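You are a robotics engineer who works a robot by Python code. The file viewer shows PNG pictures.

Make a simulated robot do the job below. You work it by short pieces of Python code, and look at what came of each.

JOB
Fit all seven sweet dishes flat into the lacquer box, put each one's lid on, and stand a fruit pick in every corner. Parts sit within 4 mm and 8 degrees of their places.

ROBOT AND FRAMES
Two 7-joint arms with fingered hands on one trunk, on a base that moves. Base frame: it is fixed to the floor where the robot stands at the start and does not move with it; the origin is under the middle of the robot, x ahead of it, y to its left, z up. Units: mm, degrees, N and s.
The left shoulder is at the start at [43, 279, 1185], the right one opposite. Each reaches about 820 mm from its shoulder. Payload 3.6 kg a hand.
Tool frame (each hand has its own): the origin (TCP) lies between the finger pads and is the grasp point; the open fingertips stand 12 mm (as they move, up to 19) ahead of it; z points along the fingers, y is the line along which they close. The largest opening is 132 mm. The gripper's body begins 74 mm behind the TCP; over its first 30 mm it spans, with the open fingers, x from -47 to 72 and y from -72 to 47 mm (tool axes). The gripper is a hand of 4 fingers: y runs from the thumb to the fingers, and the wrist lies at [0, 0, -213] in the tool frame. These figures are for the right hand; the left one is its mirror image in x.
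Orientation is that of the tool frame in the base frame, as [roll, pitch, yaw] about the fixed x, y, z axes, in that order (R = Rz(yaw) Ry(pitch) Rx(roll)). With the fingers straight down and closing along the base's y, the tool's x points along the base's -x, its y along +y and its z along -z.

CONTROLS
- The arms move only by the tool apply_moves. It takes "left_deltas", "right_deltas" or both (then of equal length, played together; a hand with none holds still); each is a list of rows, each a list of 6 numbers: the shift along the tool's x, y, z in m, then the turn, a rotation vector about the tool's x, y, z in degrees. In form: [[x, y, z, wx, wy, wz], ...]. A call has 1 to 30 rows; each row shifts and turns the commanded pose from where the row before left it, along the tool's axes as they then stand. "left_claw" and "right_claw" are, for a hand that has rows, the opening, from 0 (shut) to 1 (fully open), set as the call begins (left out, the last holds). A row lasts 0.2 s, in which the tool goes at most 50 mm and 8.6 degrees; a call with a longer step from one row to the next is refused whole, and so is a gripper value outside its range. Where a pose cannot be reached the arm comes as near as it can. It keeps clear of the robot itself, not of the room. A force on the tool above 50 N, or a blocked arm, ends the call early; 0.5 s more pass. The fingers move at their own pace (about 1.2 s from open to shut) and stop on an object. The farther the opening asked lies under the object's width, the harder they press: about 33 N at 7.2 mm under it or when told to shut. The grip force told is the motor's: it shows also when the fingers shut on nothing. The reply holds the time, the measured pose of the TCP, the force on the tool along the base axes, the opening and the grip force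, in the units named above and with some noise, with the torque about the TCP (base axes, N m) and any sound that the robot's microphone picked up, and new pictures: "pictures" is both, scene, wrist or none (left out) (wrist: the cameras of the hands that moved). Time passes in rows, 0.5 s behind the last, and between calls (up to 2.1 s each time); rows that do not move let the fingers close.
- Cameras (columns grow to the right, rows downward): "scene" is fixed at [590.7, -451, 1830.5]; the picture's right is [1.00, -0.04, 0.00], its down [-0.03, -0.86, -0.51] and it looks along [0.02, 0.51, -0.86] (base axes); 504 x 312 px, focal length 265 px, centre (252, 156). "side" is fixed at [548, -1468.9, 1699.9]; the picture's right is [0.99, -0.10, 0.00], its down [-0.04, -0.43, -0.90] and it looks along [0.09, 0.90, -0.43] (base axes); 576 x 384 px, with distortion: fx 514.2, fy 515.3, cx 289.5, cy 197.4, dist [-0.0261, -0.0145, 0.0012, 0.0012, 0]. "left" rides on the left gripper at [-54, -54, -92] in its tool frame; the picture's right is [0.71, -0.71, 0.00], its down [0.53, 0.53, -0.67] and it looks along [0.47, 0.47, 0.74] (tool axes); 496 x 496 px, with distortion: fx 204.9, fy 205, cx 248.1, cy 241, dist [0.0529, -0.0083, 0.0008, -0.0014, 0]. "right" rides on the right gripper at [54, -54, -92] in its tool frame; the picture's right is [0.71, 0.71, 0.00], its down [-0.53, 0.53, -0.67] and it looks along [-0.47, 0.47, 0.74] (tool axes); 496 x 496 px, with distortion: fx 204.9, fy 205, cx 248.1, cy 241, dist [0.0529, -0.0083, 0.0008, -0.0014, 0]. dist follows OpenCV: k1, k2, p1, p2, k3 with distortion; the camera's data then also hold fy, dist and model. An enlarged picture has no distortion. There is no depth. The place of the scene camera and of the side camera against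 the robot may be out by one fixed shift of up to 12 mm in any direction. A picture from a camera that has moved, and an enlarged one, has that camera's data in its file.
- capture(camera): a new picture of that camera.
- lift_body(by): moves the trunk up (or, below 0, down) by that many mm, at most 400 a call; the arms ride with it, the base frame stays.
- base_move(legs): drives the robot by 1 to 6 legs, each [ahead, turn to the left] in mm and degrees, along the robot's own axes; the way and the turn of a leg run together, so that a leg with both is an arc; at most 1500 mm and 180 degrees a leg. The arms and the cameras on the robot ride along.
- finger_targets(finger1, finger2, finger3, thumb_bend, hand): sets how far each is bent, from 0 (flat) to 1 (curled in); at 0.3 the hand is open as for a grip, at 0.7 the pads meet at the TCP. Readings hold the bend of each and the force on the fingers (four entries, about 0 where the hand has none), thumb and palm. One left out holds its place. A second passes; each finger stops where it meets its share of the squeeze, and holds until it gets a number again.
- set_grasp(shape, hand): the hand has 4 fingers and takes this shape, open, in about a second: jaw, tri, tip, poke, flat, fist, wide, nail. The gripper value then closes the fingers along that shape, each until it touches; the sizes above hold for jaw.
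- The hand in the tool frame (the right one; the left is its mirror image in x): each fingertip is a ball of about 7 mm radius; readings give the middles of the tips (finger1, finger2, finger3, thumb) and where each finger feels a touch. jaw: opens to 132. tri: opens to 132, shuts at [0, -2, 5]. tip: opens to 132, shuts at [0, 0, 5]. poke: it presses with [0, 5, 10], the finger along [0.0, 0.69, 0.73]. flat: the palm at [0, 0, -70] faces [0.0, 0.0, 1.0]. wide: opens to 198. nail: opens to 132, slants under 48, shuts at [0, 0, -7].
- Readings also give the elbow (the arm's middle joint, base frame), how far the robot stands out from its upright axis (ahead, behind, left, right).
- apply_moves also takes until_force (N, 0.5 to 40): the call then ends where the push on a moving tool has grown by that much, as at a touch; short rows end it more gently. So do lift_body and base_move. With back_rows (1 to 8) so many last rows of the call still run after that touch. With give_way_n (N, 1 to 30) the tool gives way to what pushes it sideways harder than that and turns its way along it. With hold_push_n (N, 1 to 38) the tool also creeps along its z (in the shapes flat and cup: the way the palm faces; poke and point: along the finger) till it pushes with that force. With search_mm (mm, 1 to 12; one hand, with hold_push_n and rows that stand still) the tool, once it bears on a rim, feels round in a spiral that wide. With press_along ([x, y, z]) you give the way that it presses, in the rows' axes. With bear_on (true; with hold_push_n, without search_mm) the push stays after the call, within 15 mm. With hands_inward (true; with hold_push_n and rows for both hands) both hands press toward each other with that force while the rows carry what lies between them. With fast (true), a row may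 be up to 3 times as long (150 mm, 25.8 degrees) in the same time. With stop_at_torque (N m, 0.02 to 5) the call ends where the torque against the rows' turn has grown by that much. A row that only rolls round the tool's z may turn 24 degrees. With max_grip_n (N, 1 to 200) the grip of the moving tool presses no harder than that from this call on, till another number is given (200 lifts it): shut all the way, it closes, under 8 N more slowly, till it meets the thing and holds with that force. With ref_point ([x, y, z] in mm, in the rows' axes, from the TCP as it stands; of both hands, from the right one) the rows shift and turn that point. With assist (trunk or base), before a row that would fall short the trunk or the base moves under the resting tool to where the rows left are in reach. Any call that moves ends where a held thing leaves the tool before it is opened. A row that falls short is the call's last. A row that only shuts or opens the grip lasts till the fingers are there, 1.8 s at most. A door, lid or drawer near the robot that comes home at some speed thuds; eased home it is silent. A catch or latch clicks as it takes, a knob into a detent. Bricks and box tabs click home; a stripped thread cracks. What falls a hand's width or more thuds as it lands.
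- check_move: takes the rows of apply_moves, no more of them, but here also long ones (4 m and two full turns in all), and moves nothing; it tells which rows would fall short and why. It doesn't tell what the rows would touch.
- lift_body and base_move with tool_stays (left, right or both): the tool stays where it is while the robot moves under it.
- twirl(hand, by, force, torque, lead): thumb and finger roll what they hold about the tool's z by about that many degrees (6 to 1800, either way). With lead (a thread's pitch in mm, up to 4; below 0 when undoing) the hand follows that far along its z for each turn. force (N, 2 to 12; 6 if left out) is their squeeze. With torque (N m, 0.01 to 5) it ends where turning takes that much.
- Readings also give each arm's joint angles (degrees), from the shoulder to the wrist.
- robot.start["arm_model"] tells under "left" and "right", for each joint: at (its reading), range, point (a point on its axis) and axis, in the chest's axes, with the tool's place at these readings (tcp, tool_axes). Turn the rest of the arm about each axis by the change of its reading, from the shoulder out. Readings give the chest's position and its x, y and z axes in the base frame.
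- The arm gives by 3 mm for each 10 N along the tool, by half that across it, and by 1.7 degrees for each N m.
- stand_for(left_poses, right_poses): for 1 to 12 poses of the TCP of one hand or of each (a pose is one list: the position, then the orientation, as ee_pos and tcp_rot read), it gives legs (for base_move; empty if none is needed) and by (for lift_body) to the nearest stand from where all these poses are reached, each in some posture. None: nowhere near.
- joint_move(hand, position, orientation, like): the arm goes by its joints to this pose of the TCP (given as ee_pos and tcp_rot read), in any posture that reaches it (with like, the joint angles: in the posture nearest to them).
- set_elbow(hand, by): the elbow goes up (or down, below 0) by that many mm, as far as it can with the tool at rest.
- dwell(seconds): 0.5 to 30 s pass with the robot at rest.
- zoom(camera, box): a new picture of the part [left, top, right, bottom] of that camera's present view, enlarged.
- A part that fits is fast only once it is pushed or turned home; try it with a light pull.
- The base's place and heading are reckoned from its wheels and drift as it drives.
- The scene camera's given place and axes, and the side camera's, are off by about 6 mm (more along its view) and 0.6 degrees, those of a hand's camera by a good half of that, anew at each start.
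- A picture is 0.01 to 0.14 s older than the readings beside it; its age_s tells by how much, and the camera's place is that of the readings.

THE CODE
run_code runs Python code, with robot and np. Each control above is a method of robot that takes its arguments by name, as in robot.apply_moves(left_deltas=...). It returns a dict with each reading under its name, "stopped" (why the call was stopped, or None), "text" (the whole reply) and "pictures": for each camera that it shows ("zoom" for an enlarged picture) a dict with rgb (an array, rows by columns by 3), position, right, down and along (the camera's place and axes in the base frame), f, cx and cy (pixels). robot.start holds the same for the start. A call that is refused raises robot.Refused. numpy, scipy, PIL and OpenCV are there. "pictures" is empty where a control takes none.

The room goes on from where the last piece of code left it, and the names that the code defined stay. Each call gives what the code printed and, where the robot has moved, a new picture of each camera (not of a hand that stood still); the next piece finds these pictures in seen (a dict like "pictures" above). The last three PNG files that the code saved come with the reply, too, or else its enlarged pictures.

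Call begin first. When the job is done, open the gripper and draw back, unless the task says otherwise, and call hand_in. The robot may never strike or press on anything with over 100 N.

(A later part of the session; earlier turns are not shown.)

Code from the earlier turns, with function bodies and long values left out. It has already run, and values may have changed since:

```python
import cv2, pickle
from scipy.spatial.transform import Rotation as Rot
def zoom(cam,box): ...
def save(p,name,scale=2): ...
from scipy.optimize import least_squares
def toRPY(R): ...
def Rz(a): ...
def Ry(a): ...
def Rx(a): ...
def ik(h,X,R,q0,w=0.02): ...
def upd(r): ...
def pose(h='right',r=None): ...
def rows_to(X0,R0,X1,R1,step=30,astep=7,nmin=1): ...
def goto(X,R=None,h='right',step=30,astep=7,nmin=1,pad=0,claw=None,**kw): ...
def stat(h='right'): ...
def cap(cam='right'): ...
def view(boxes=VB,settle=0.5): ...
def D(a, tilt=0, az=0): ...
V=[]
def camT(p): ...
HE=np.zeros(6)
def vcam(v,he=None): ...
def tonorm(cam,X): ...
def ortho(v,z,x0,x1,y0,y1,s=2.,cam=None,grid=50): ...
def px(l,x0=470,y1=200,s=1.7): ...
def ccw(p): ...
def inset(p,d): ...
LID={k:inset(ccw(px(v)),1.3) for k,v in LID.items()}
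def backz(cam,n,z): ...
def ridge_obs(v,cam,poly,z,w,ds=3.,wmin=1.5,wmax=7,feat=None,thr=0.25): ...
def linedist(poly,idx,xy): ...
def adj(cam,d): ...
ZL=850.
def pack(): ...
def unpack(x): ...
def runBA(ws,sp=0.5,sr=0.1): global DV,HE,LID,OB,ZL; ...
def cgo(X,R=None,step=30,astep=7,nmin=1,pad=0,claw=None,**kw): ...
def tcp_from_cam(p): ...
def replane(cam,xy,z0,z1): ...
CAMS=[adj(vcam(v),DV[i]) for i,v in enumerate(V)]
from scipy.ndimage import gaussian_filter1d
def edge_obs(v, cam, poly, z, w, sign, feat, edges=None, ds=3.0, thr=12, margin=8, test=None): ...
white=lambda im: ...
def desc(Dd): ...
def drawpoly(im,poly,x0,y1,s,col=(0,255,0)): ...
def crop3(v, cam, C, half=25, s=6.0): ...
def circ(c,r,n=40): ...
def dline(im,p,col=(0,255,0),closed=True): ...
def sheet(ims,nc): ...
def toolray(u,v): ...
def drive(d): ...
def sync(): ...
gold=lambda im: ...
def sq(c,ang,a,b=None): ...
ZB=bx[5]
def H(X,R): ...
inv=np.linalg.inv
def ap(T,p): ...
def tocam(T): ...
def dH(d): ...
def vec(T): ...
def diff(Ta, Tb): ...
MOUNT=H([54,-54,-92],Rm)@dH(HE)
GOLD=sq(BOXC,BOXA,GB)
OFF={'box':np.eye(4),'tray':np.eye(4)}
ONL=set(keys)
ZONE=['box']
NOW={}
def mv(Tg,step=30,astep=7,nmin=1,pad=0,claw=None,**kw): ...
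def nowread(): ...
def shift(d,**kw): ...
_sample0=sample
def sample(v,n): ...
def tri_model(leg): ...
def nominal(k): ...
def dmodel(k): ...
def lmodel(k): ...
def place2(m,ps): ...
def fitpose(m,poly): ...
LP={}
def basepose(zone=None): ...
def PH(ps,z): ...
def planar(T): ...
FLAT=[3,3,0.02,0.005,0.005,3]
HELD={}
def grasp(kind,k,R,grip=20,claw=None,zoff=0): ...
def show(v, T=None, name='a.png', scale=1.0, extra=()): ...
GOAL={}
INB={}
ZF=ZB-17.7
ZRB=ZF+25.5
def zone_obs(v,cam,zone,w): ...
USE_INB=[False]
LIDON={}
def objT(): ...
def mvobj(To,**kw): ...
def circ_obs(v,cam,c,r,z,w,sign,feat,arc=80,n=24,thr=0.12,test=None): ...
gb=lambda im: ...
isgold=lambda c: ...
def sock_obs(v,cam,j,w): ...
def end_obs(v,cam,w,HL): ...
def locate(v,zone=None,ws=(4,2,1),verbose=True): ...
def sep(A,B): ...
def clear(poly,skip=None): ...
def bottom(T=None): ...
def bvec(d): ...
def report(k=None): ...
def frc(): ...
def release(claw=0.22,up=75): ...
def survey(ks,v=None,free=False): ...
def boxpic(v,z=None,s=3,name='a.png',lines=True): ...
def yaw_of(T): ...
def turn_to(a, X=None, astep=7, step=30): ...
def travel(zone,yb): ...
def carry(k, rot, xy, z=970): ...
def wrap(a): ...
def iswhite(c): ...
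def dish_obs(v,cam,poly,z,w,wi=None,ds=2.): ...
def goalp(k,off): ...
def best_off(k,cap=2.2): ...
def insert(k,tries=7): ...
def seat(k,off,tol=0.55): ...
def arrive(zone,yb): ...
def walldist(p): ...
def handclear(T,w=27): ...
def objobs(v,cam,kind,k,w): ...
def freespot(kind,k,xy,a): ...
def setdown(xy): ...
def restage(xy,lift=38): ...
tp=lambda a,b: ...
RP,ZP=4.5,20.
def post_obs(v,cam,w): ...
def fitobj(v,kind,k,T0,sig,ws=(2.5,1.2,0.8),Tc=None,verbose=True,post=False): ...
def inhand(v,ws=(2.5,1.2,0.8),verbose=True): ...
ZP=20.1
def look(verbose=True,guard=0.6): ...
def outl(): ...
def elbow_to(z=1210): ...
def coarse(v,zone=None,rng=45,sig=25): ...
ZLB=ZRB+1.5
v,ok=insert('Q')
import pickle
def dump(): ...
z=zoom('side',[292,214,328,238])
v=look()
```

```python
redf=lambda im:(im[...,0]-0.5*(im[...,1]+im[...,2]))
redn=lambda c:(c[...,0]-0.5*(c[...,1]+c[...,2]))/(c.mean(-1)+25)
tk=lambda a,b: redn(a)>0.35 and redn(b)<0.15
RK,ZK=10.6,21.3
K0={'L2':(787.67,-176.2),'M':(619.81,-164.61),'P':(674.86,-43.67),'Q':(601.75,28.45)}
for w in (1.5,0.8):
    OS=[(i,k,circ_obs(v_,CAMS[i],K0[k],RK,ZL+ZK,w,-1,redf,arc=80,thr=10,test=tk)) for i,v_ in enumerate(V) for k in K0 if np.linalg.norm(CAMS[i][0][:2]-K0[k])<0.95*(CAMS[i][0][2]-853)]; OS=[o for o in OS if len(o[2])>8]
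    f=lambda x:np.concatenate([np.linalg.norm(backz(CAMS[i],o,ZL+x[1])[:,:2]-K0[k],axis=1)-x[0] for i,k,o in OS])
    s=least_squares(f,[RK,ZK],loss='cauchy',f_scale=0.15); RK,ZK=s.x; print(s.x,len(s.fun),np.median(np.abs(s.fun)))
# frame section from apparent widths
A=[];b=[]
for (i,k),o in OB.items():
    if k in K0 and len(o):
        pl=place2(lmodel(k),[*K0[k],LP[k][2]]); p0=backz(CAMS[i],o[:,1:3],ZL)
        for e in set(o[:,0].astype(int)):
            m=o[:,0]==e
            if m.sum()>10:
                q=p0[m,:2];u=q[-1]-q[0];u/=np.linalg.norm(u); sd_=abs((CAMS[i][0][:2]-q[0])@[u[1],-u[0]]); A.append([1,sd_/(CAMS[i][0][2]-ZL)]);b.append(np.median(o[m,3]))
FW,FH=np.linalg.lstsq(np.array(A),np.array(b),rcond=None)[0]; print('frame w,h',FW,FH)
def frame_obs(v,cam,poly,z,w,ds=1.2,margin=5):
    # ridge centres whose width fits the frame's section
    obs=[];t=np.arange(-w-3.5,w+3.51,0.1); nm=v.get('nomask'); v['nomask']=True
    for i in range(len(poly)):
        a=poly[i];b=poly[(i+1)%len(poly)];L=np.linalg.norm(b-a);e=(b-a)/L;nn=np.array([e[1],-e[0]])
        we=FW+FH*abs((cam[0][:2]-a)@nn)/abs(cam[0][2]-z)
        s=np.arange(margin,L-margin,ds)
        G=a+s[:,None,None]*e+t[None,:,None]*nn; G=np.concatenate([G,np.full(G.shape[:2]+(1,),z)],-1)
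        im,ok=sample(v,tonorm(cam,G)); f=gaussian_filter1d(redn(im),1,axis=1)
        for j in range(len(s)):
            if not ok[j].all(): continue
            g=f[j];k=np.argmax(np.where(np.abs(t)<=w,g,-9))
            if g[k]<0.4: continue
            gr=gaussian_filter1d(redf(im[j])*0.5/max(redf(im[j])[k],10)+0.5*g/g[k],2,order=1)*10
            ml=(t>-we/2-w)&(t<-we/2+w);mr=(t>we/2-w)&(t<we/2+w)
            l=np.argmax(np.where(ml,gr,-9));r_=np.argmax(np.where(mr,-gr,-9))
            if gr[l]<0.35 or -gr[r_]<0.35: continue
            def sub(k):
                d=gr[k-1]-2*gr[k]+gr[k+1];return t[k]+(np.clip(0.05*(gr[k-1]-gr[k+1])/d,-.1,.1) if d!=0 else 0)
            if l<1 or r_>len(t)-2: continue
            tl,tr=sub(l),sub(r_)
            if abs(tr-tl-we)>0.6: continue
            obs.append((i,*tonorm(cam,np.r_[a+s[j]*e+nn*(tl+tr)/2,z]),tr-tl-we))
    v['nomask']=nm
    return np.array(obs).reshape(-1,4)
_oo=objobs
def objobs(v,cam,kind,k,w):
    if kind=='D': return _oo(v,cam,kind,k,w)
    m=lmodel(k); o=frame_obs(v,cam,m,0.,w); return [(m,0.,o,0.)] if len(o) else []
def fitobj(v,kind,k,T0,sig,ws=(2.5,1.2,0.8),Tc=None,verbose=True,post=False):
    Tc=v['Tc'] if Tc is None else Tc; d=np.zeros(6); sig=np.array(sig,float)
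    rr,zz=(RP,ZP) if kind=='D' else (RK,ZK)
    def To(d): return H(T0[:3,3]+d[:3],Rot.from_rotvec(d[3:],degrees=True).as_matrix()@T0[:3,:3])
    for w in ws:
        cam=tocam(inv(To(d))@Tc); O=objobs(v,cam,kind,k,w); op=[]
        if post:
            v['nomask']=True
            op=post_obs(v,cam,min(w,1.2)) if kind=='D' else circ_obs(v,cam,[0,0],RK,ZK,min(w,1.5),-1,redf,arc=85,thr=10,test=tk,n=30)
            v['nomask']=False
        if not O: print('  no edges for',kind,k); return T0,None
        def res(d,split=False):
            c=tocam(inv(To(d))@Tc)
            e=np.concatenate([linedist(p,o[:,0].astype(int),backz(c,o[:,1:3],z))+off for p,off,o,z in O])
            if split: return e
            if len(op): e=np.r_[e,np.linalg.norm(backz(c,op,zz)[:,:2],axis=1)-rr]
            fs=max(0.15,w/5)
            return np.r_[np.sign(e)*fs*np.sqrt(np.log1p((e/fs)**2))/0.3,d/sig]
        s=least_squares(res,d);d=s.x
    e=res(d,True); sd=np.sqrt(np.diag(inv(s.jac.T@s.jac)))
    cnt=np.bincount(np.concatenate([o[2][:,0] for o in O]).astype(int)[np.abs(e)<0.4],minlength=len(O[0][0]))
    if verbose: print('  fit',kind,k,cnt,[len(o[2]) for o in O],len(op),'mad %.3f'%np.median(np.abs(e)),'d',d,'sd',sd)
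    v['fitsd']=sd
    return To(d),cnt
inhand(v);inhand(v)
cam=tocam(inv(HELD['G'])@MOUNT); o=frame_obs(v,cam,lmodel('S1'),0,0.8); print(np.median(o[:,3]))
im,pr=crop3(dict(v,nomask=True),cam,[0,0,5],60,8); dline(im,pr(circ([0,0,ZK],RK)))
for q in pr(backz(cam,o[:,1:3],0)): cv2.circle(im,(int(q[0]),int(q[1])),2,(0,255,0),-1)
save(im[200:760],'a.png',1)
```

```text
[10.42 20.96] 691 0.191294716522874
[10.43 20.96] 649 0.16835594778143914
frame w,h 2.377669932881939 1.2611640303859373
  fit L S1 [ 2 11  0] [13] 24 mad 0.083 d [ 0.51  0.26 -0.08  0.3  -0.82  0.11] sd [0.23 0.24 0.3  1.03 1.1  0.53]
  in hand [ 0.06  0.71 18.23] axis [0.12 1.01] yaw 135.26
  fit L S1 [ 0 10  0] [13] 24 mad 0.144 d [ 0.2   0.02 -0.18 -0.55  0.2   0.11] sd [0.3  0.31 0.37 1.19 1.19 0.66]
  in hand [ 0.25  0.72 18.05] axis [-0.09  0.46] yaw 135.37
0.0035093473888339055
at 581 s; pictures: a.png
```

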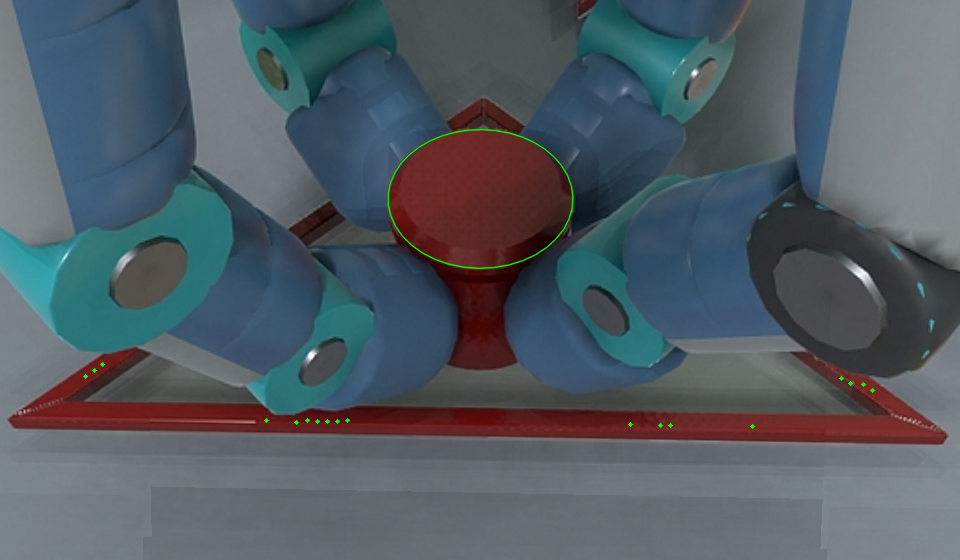

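```python
m=lmodel('S1'); t=np.arange(-5,5.01,0.25)
for e,ss in ((1,[15,50,90]),(0,[66]),(2,[8])):
    a=m[e];b=m[(e+1)%3];u=(b-a)/np.linalg.norm(b-a);nn=np.array([u[1],-u[0]]); print('tan',(cam[0][:2]-a)@nn/cam[0][2])
    for s_ in ss:
        G=np.c_[a+s_*u+t[:,None]*nn,np.zeros(len(t))]; im,ok=_sample0(v,tonorm(cam,G)); print(e,s_,np.round(redf(im)).astype(int))
FW,FH=2.7,1.7
o=frame_obs(v,cam,m,0,1.0); print(len(o),[(e,np.round(np.median(o[o[:,0]==e,3]),2),int((o[:,0]==e).sum())) for e in set(o[:,0])])
inhand(v);inhand(v)
```

```text
tan 0.5613369346829391
1 15 [-3 -3 -2 -2 -2 -2 -2 -2 -2 -2  0 10 31 53 63 65 64 64 63 63 61 59 57 52 49 46 38 21  4 -5 -6 -6 -6 -7 -7 -6 -7 -8 -8 -8 -9]
1 50 [-2 -1 -1 -1 -2 -2 -1 -1  0  0  4 16 33 47 52 54 54 55 55 56 59 61 59 53 50 47 36 16  0 -6 -6 -6 -6 -6 -7 -6 -6 -6 -6 -6 -6]
1 90 [-2 -2 -3 -3 -3 -2 -3 -2 -2 -1  6 23 42 53 56 56 56 56 58 60 63 62 56 51 48 43 28  8 -4 -8 -8 -8 -8 -8 -8 -9 -9 -8 -8 -8 -9]
tan -0.7475897618239861
0 66 [ -1  -1  -2  -3  -2  -2  -3  -4  -4  -3  -1   4  10  14  14  16  20  30  43  55  61  63  65  66  66  65  62  48  28   7  -4  -8  -8  -8  -8  -8 -12 -19 -27
 -37 -44]
tan -0.7247061863494764
2 8 [ 34  20   8   1  -1  -2  -2  -2  -2  -1   3   9  16  21  22  24  28  37  48  57  61  60  60  60  61  60  56  40  17  -3 -13 -13 -10  -7  -4  -3  -3  -2  -2
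  -3  -2]
82 [(np.float64(0.0), np.float64(0.22), 6), (np.float64(1.0), np.float64(0.07), 75), (np.float64(2.0), np.float64(-0.55), 1)]
  fit L S1 [ 6 75  3] [86] 24 mad 0.014 d [-0.14  0.39  0.4  -0.15  0.62 -0.46] sd [0.19 0.12 0.2  0.35 0.8  0.29]
  in hand [ 0.12  1.11 18.45] axis [-0.71  0.32] yaw 134.91
  fit L S1 [ 7 75  3] [85] 25 mad 0.010 d [-0.03  0.03  0.06 -0.02 -0.   -0.01] sd [0.18 0.12 0.19 0.34 0.76 0.29]
  in hand [ 0.08  1.14 18.51] axis [-0.7  0.3] yaw 134.90
at 581 s; pictures: none, as the robot has not moved
```

```python
def inhand(v,ws=None,verbose=True):
    low=ZONE[0]=='box' and objT()[2,3]<ZRB+27
    v['held']=not low
    if HELD['kind']=='D':
        sig=[0.3,0.3,0.3,0.3,0.3,1.5] if low else [0.5,0.5,0.7,1.5,1.5,3]; ws=ws or (2.5,1.2,0.8)
    else:
        sig=[0.25,0.25,0.2,0.3,0.3,1.0] if ZONE[0]=='box' else [0.5,0.5,0.7,1.5,1.5,3]; ws=ws or ((1.2,0.8) if ZONE[0]=='box' else (2.5,1.2,0.8))
    G,c=fitobj(v,HELD['kind'],HELD['k'],HELD['G'],sig,ws,Tc=MOUNT,verbose=verbose,post=True)
    v['held']=False; HELD['G']=G; HELD['cnt']=c
    if verbose: print('  in hand',G[:3,3],'axis',np.degrees(G[:2,2]),'yaw %.2f'%planar(G)[2])
    return G
def lidgoal(dk):
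    g=INB[dk].copy()
    if dk[0] in 'LMS': g[:2]+=0.31*np.array([np.cos(np.radians(g[2])),np.sin(np.radians(g[2]))])
    if dk in 'PQ':
        per=180 if dk=='P' else 90; a=planar(objT())[2]; g[2]+=per*np.round((a-g[2])/per)
    return g
def lrep(dk):
    e=diff(objT(),PH(lidgoal(dk),ZRB)); m=lmodel(dk); P3=ap(objT(),np.c_[m,np.zeros(len(m))]); q=place2(m,lidgoal(dk))
    err=max(abs(linedist(q,np.array([i,i]),P3[[i,(i+1)%len(m)],:2])).max() for i in range(len(m)))
    print('  lid off',e[:3],'tilt',e[3:5],'yaw %.2f'%e[5],'edge err %.2f'%err,'z',P3[:,2]-ZRB,HELD['cnt']); return e,err
carry('S1',66,[720,10],z=965); v=view(); inhand(v); stat()
v=arrive('box',110); inhand(v)
mvobj(PH(lidgoal('S1'),ZRB+45),step=15); v=look(); inhand(v); lrep('S1'); stat(); show(v,extra=outl())
```

```text
fit L S1 [ 0 75  1] [77] 24 mad 0.038 d [ 0.05  0.06 -0.04 -0.17 -0.29  0.12] sd [0.2  0.2  0.27 1.07 1.08 0.4 ]
  in hand [ 0.13  1.2  18.47] axis [-0.41  0.12] yaw 135.02
right pos [749.1, -46.2, 984.5] rot [179.6, 0.7, -123.8] F [0.0, -0.6, -0.2] T [0.0, 0.02, 0.03] w 16.6 gf 14.6 q [19.5, 97.8, -20.4, 109.5, 96.8, -83.8, -43.3] base [188.4, -314.4, 80.4]
 drove 419 turn 0.1
 coarse (1082.0322575887274, -0.5, 2, -8)
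 loc box 540 [0, 1] 4 mad 0.052 d [-0.07  0.42 -0.65 -0.13] sd [0.16 0.1  0.05 0.01] TCP [758.01 425.88 983.82]
 base [222.84 109.72  85.23] gap 57 dh 0.1
  fit L S1 [ 0 52  0] [52] 24 mad 0.021 d [-0.08  0.02 -0.02 -0.02  0.02  0.13] sd [0.11 0.12 0.15 0.29 0.29 0.18]
  in hand [ 0.05  1.22 18.45] axis [-0.43  0.1 ] yaw 135.15
 loc 491 mad 0.057 sd [0.11 0.07 0.04]
  fit L S1 [ 0 68  0] [69] 23 mad 0.018 d [-0.    0.01  0.01 -0.02  0.   -0.01] sd [0.1  0.12 0.15 0.29 0.29 0.17]
  in hand [ 0.02  1.24 18.48] axis [-0.45  0.05] yaw 135.18
  lid off [-0.11  0.13 44.57] tilt [ 0.03 -0.14] yaw -0.07 edge err 0.22 z [44.56 44.44 44.7 ] [ 0 68  0]
right pos [827.0, 389.6, 916.5] rot [-180.0, 0.5, -123.9] F [0.2, 0.4, -0.4] T [-0.01, 0.01, 0.01] w 16.4 gf 14.7 q [21.7, 87.2, -26.7, 103.2, 86.4, -83.0, -44.9] base [255.9, 98.5, 80.5]
at 594 s; pictures: scene, right, left, side, a.png
```

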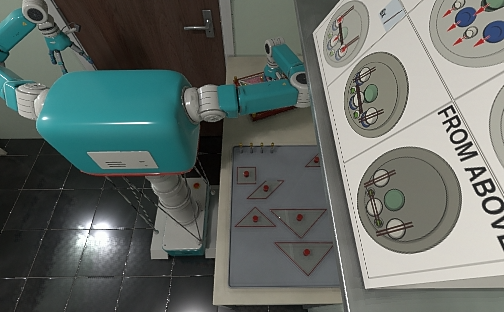

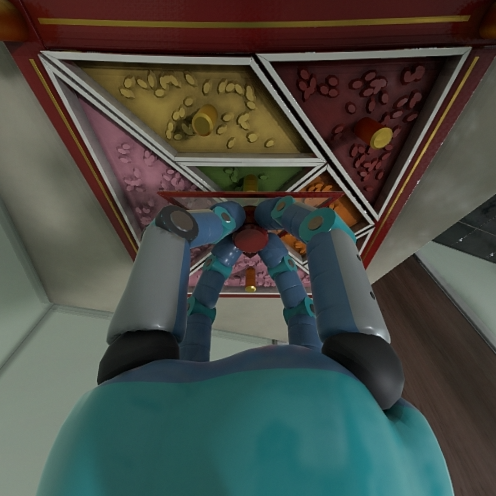

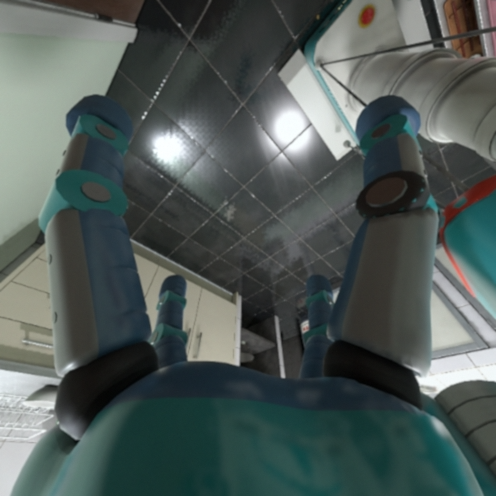

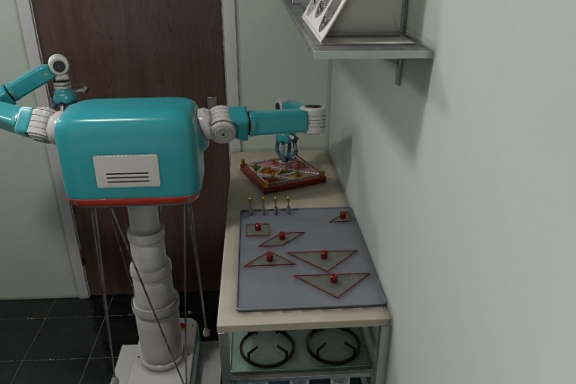

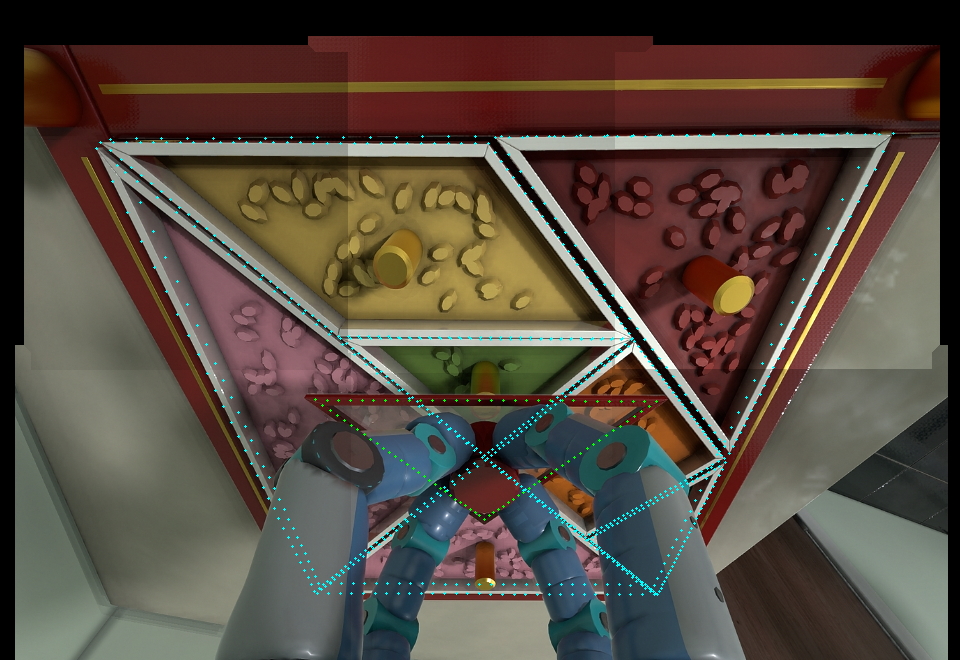

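```python
def lid_stage(dk,z,tol,tries=4,step=3,f=3):
    for i in range(tries):
        r=mvobj(PH(lidgoal(dk),ZRB+z),step=step,until_force=f); v=look(False); e,err=lrep(dk); print('    F',frc())
        if r['stopped'] and e[2]>z+2.5: return v,False
        if err<tol: break
    return v,True
v,ok=lid_stage('S1',28,1.0)
if ok: v,ok=lid_stage('S1',8,0.6)
if ok:
    r=shift([0,0,-11],step=1,until_force=3); print([l for l in r['text'].split('\n') if 'sound' in l or 'heard' in l]); v=look(False); lrep('S1'); print(frc())
show(v,extra=outl())
```

```text
lid off [ 1.2   0.04 27.66] tilt [ 0.04 -0.09] yaw -0.13 edge err 1.08 z [27.67 27.56 27.74] [ 0 72  0]
    F [-0.03  0.   -0.32]
  lid off [-1.1  -0.17 27.94] tilt [0.05 0.46] yaw -0.31 edge err 1.15 z [28.05 28.28 27.49] [ 0 71  1]
    F [ 0.18 -0.17  0.21]
  lid off [ 0.15  0.34 28.12] tilt [-0.04  0.  ] yaw 0.22 edge err 0.56 z [28.1  28.15 28.13] [ 0 70  0]
    F [-0.22 -0.2  -0.37]
  lid off [-0.73 -0.32  7.76] tilt [-0.06  0.02] yaw 0.39 edge err 0.80 z [7.72 7.81 7.74] [ 0 73  1]
    F [-0.24  0.06 -0.12]
  lid off [0.21 0.25 7.93] tilt [-0.07  0.09] yaw -0.12 edge err 0.37 z [7.9  8.04 7.85] [ 0 74  4]
    F [ 0.11  0.07 -0.2 ]
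STOPPED: stopped in row 9 (right hand): the force on the tool changed by as much as was asked; the commanded pose now lies on the row's line, as far along as the tool got
[]
  lid off [ 0.02 -0.33  2.1 ] tilt [-0.09  0.02] yaw 0.04 edge err 0.36 z [2.05 2.16 2.09] [ 1 74  2]
[0.05 1.17 1.87]
at 604 s; pictures: scene, right, side, a.png
```

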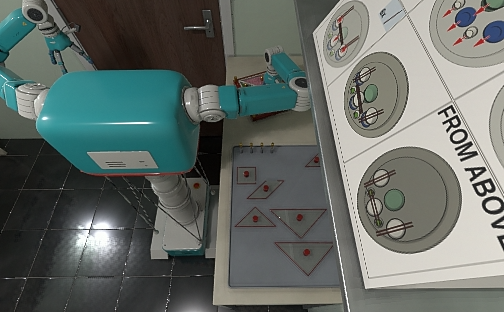

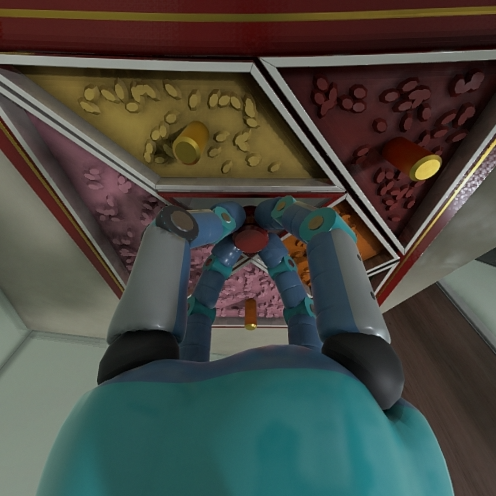

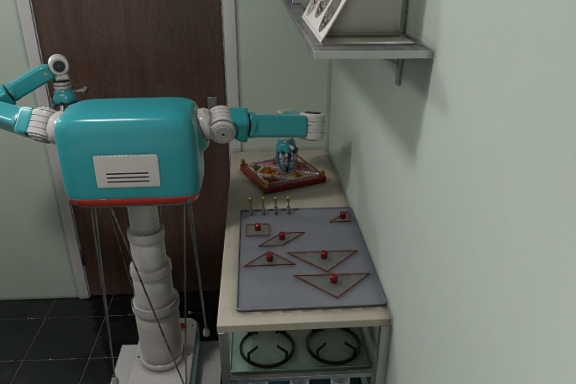

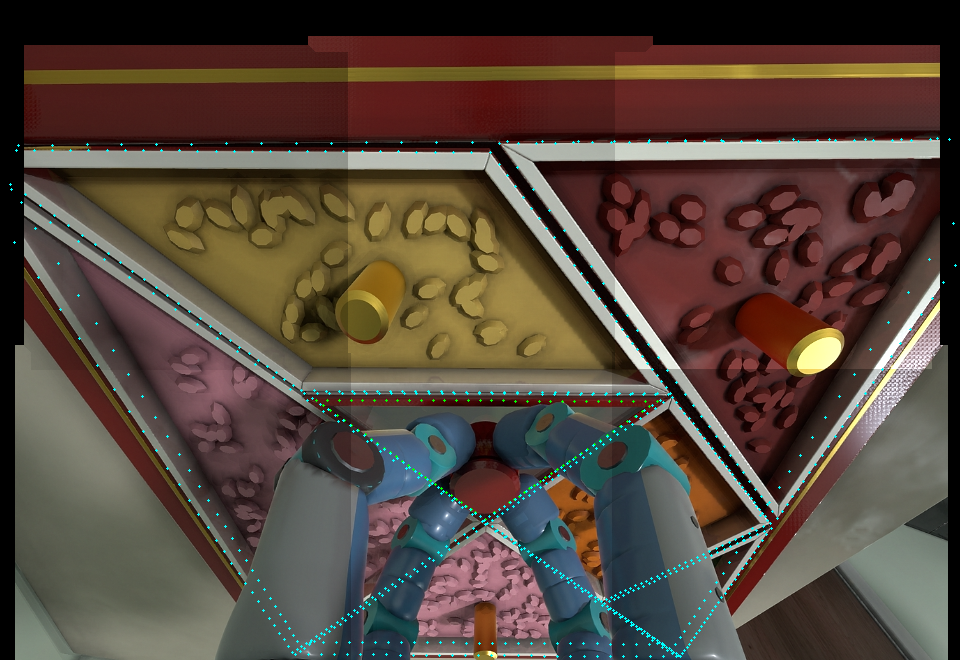

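```python
def press(f=10):
    Xa,Ra=pose(); T0=NOW['T'].copy()
    r=upd(robot.apply_moves(right_deltas=[[0.]*6]*8,hold_push_n=f))
    NOW['T']=T0@inv(H(Xa,Ra))@H(*pose())
    known=('time','left_','right_','trunk','robot x','stands','chest')
    print([l for l in r['text'].split('\n') if not l.startswith(known)],frc(),pose()[0]-Xa); return r
r=press(10); v=look(False); lrep('S1'); print(frc())
save(zoom('right',[150,160,350,260]),'a.png',1.8)
```

```text
["right joints allow a turn about the tool's z of: [220.0, -120.0]"] [ 0.57 -0.41  8.57] [ 0.2  1.  -1.1]
  lid off [-0.16  0.16  1.35] tilt [ 0.03 -0.2 ] yaw -0.06 edge err 0.27 z [1.33 1.17 1.54] [ 0 74  3]
[ 0.32 -0.83 10.82]
at 607 s; pictures: scene, side, a.png
```

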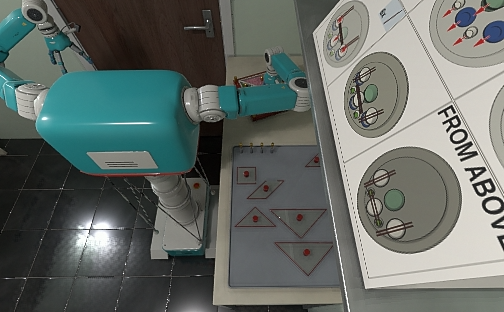

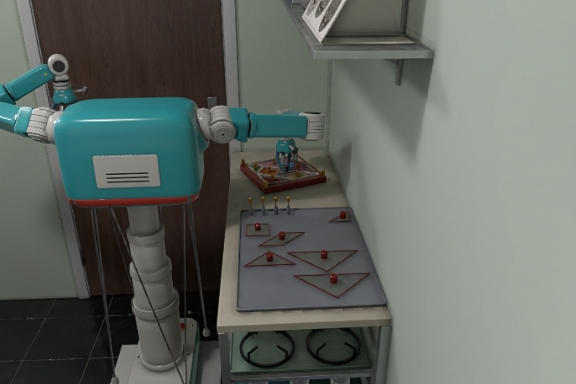

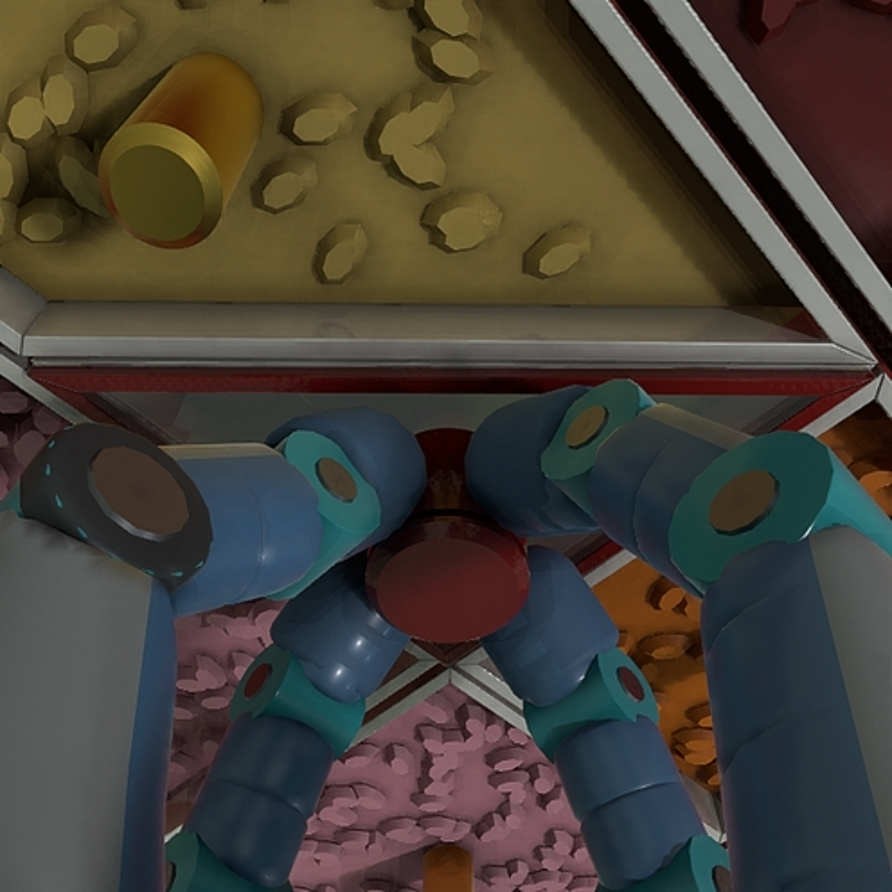

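```python
def release_lid(dk,claw=0.27):
    ps=planar(objT()); lk=HELD['k']
    if frc()[2]>4: shift([0,0,min(2.5,(frc()[2]-2)*0.3)],step=2)
    mv(NOW['T'],claw=claw,pad=3); HELD.clear(); shift([0,0,25],step=6); shift([0,0,40],step=20); LIDON[dk]=ps; dump()
def lsurvey(ks,v):
    for k in ks:
        To,c=fitobj(v,'L',k,PH(LIDON[k],ZLB),[1,1,2,1,1,1],ws=(1.5,1,0.8),verbose=False,post=True)
        if c is None: continue
        m=lmodel(k); P3=ap(To,np.c_[m,np.zeros(len(m))]); LIDON[k]=planar(To); d=LIDON[k]-INB[k]; d[2]=(d[2]+45)%90-45
        print('  lid',k,c,'vs dish',d,'corner z',P3[:,2]-ZRB,'sd',v['fitsd'][2:5])
release_lid('S1'); v=look(); lsurvey(['S1'],v)
turn_to(-10,[790,480,960]); v=look(); lsurvey(['S1'],v); boxpic(v,s=2.5,lines=False)
```

```text
loc 607 mad 0.055 sd [0.1  0.06 0.04]
  lid S1 [37 20 15] vs dish [-0.11  0.46  0.15] corner z [3.28 2.68 1.47] sd [0.36 0.44 0.24]
 loc 505 mad 0.049 sd [0.1  0.09 0.05]
  lid S1 [54 80 51] vs dish [ 0.07  0.2  -0.03] corner z [4.37 3.07 4.36] sd [0.2  0.22 0.2 ]
at 616 s; pictures: scene, right, side, a.png
```

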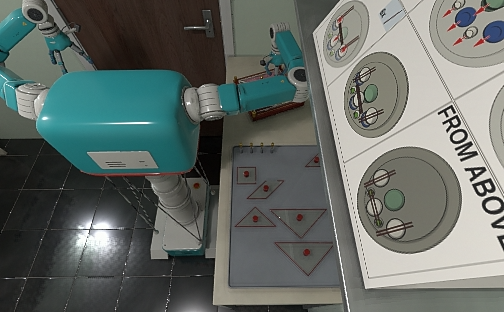

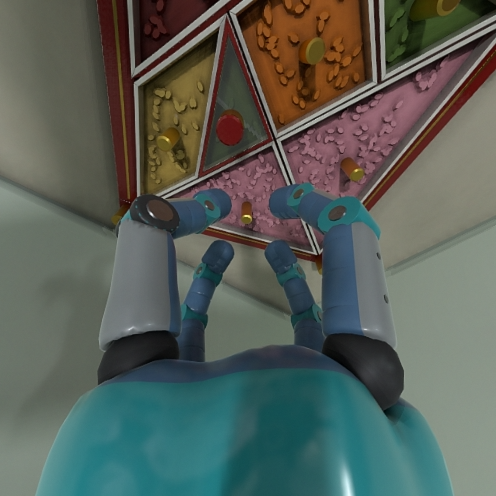

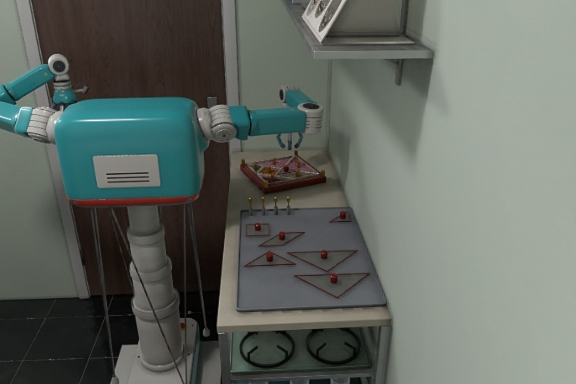

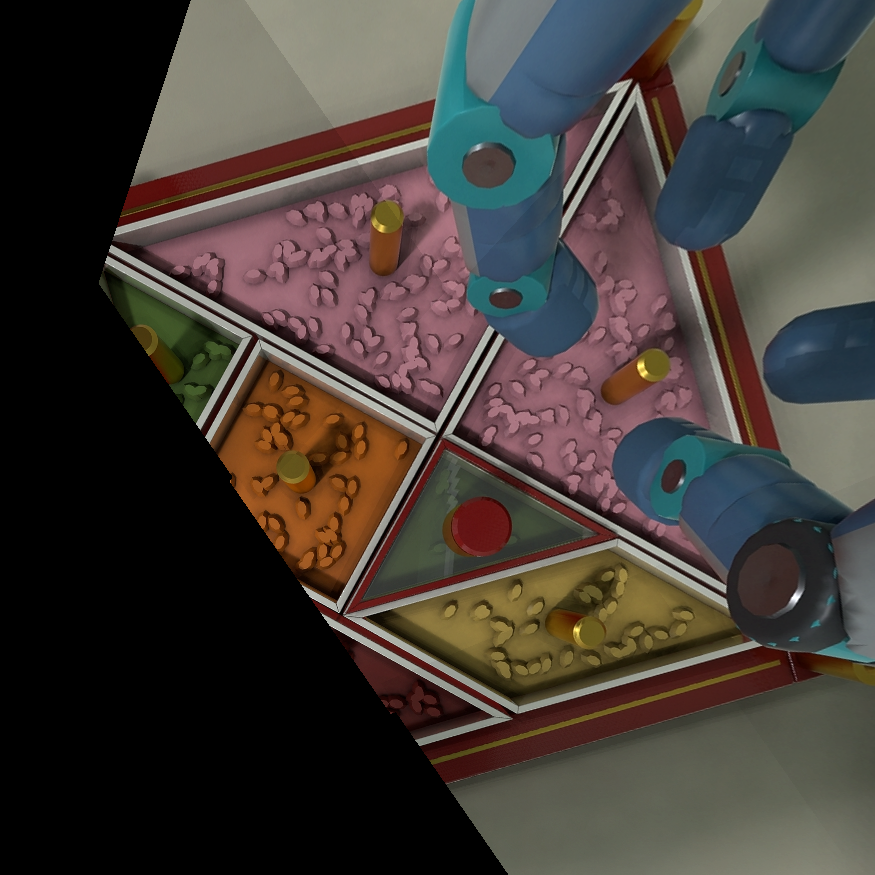

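```python
def lid_multi(k,vs,verbose=True):
    m=lmodel(k); x=np.r_[LIDON[k][:2],ZLB,0,0,LIDON[k][2],0.]
    def To(x): return H(x[:3],Rx(x[3])@Ry(x[4])@Rz(x[5]))
    for w in (1.6,1.0,0.8):
        O=[frame_obs(v,tocam(inv(To(x))@v['Tc']),m,0.,w) for v in vs]
        def res(x_):
            e=np.concatenate([linedist(m,o[:,0].astype(int),backz(tocam(inv(To(x_))@v['Tc']),o[:,1:3],0.))+x_[6] for v,o in zip(vs,O) if len(o)])
            return np.r_[np.sign(e)*0.2*np.sqrt(np.log1p((e/0.2)**2))/0.3,x_[6]/0.2,x_[3:5]/3,(x_[2]-ZLB)/5]
        s=least_squares(res,x);x=s.x
    P3=ap(To(x),np.c_[m,np.zeros(len(m))]); LIDON[k]=planar(To(x)); d=LIDON[k]-INB[k]; d[2]=(d[2]+45)%90-45
    if verbose: print('  lid',k,[len(o) for o in O],'vs dish',d,'z %.2f'%(x[2]-ZRB),'corner z',P3[:,2]-ZRB,'inset %.2f'%x[6],'sd z %.2f'%np.sqrt(inv(s.jac.T@s.jac)[2,2]))
    return x
VL=[v]
for a,X in [(-60,[700,470,935]),(70,[790,385,935]),(-125,[750,530,940])]:
    turn_to(a,X); VL.append(look())
lid_multi('S1',VL)
ims=[crop3(dict(v_,nomask=True),tocam(v_['Tc']),[*INB['S1'][:2],ZRB],60,5)[0][120:480] for v_ in VL]; save(sheet(ims,2),'a.png',1)
```

```text
loc 639 mad 0.055 sd [0.05 0.06 0.04]
 loc 477 mad 0.064 sd [0.13 0.06 0.05]
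 loc 535 mad 0.049 sd [0.11 0.06 0.04]
  lid S1 [185, 78, 38, 41] vs dish [ 0.4   0.34 -0.04] z 2.37 corner z [2.31 2.01 2.8 ] inset -0.17 sd z 0.06
at 630 s; pictures: scene, right, side, a.png
```

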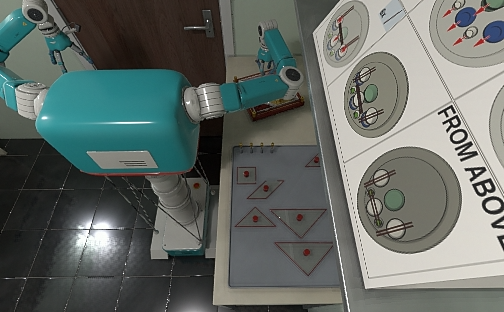

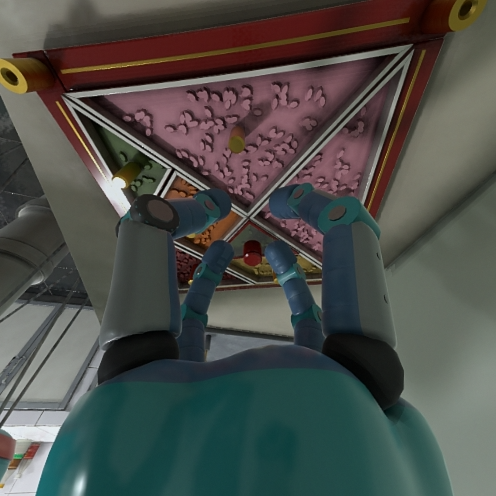

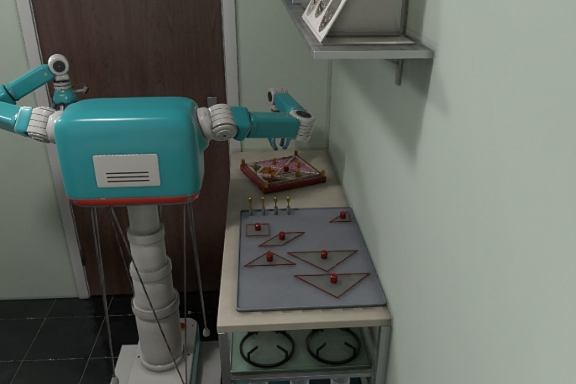

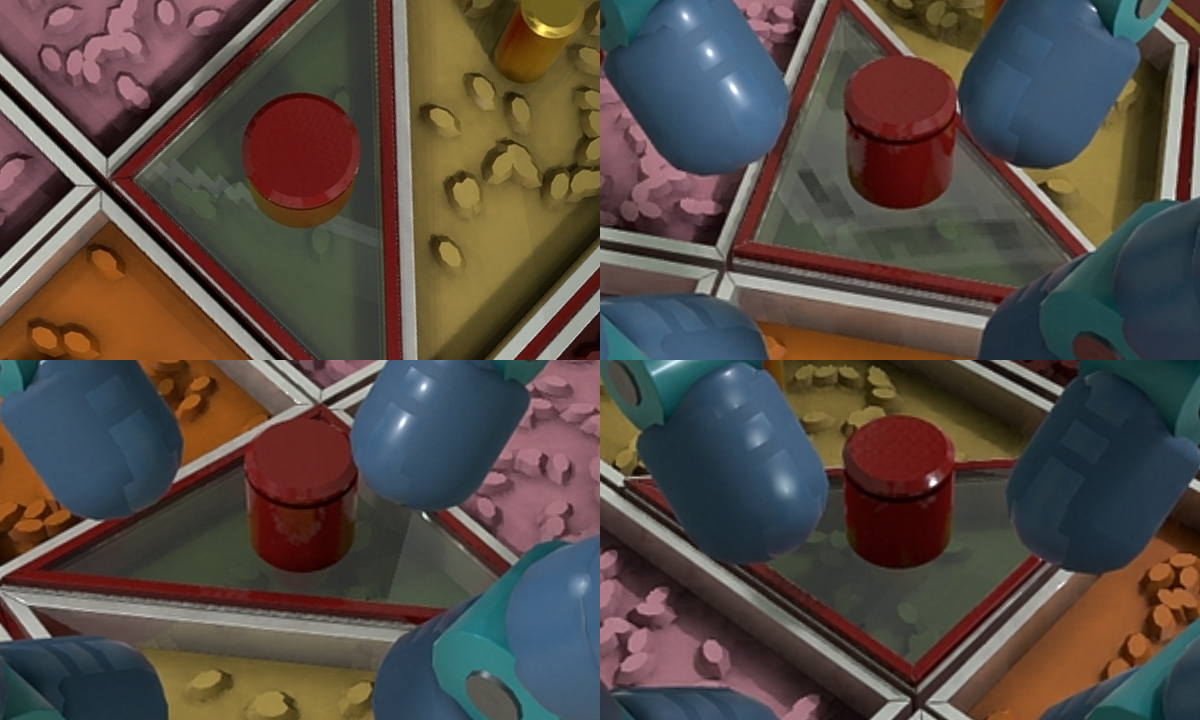

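```python
ZLB=ZRB+2.3
def fetch_lid(lk,a,yb,grip=15):
    turn_to(float(np.clip(a,-60,60)),[720,NOW['T'][1,3],1000]); elbow_to()
    p,_,_=basepose(); turn_to(float(np.clip(a,-60,60)),[720,p[1]+330,1000])
    v=arrive('tray',yb); assert v['n']>100 and v['mad']<0.2
    turn_to(a,[*LP[lk][:2],925]); v=look(); stat()
    To,c=fitobj(v,'L',lk,PH(LP[lk],ZL),FLAT,verbose=False); print('  lid moved',planar(To)-LP[lk],c); assert c.sum()>40
    LP[lk]=planar(To); LID[lk]=place2(lmodel(lk),LP[lk])
    r=grasp('L',lk,D(a),grip=grip); assert r is not None and 10<r['right_grip_width']<24
    shift([0,0,12],step=4); v=view(); inhand(v); inhand(v,verbose=False); print(frc(),diff(objT(),PH(LP[lk],ZL))); return v
def bring_lid(dk,rot,yb):
    p,_,_=basepose(); carry(None,rot,[p[0]+520,p[1]+320],z=965); v=view(); inhand(v); stat()
    v=arrive('box',yb); inhand(v)
    mvobj(PH(lidgoal(dk),ZRB+45),step=15); v=look(); inhand(v); lrep(dk); stat(); show(v,extra=outl()); return v
v=fetch_lid('Q',-5,-310); show(v,name='b.png',scale=0.6)
v=bring_lid('Q',-24,130)
```

```text
elbow 1152.5 -> [837.1, 189.2, 1215.0]
 drove -421 turn 0.5
 coarse (773.4581848715217, -0.5, -1, -4)
 loc tray 239 [] 0 mad 0.041 d [-0.71 -0.28 -0.35  0.01] sd [0.14 0.14 0.12 0.01] TCP [679.18  26.34 999.22]
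 base [ 188.26 -312.1    86.36] gap 55 dh 1.3
 loc 129 mad 0.059 sd [0.2  0.21 0.17]
right pos [632.1, -20.0, 923.6] rot [-179.8, 0.0, 169.4] F [-0.5, 0.1, 0.3] T [0.01, 0.01, -0.02] w 36.4 gf 0.1 q [51.1, 87.6, -58.3, 121.3, 87.7, -78.3, 48.0] base [189.6, -318.6, 80.9]
  lid moved [ 0.03  0.08 -0.09] [57  6  0 54]
 loc tray 91 [] 0 mad 0.085 d [-1.   -0.46 -0.85  0.04] sd [0.14 0.19 0.13 0.06] TCP [601.77  29.03 871.85]
  fit L Q [57  0  0 42] [102] 0 mad 0.009 d [ 0.09 -0.05 -0.   -0.    0.    0.09] sd [0.05 0.04 0.02 0.   0.   0.1 ]
 loc tray 80 [] 0 mad 0.086 d [ 1.37  0.85 -1.42  0.12] sd [0.12 0.18 0.12 0.08] TCP [601.55  27.76 851.13]
  fit L Q [43  0  0 31] [74] 0 mad 0.010 d [-0.09  0.    0.    0.   -0.    0.06] sd [0.06 0.05 0.02 0.   0.   0.15]
  centring error [ 0.22  0.71 -0.86  0.1   0.04 -0.5 ]
right pos [632.6, -21.1, 851.7] rot [-179.8, 0.0, 169.8] F [-0.2, -0.2, 0.4] T [-0.01, 0.01, 0.03] w 17.1 gf 10.6 q [44.8, 81.8, -62.3, 117.4, 78.4, -72.3, 48.2] base [189.6, -318.6, 80.9]
  fingers [9.1, 9.8, 9.7, 0.0, 9.6, 0.0] [[13.9, -0.3, 5.3], [0.8, 14.1, 4.8], [-13.7, -0.4, 4.3], [-0.4, -13.8, 4.8]]
  fit L Q [52 10  2 49] [113] 30 mad 0.021 d [ 0.53 -0.64 -0.06 -0.03  1.29 -0.01] sd [0.06 0.06 0.11 0.31 0.24 0.09]
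  in hand [ 0.38  0.12 19.8 ] axis [-1.34 -0.13] yaw -179.80
[-0.3   0.36 -0.07] [-0.6  -0.66 12.09  0.16  1.34  0.16]
  fit L Q [52  0 12 52] [116] 28 mad 0.019 d [ 0.2  -0.33  0.22  1.55  0.12  0.01] sd [0.07 0.06 0.13 0.17 0.38 0.11]
  in hand [ 0.6  -0.21 19.98] axis [-1.51  1.39] yaw -179.75
right pos [738.6, -51.4, 984.9] rot [-179.9, 1.2, 145.7] F [-0.3, 0.0, -0.4] T [0.01, 0.01, -0.05] w 16.1 gf 10.1 q [49.7, 104.4, -55.8, 113.1, 100.6, -77.9, 48.7] base [189.6, -318.6, 80.8]
 drove 443 turn -0.8
 coarse (1099.5434319491064, -0.5, 6, -6)
 loc box 481 [2] 2 mad 0.049 d [ 0.12 -0.13 -0.79 -0.07] sd [0.12 0.11 0.06 0.01] TCP [754.43 434.3  985.23]
 base [222.36 127.77  84.97] gap 59 dh -0.1
  fit L Q [52  5 13 48] [119] 22 mad 0.058 d [ 0.29  0.11 -0.08 -0.17 -0.13 -0.05] sd [0.06 0.05 0.12 0.15 0.16 0.1 ]
  in hand [ 0.89 -0.1  19.9 ] axis [-1.38  1.23] yaw -179.81
 loc 404 mad 0.035 sd [0.06 0.1  0.04]
  fit L Q [44  0  5 47] [96] 23 mad 0.024 d [-0.01  0.    0.01  0.02  0.    0.  ] sd [0.06 0.06 0.12 0.18 0.28 0.11]
  in hand [ 0.75 -0.09 19.95] axis [-1.4   1.31] yaw -179.68
  lid off [-0.68  0.2  44.53] tilt [0.03 0.34] yaw 0.07 edge err 0.75 z [44.84 44.41 44.22 44.65] [44  0  5 47]
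right pos [767.0, 409.8, 918.5] rot [178.8, 1.1, 146.5] F [0.5, -0.5, -0.2] T [0.02, 0.05, -0.01] w 16.5 gf 10.4 q [48.6, 90.7, -58.1, 114.2, 88.2, -76.0, 59.9] base [260.8, 114.3, 79.8]
at 662 s; pictures: scene, right, left, side, b.png, a.png
```

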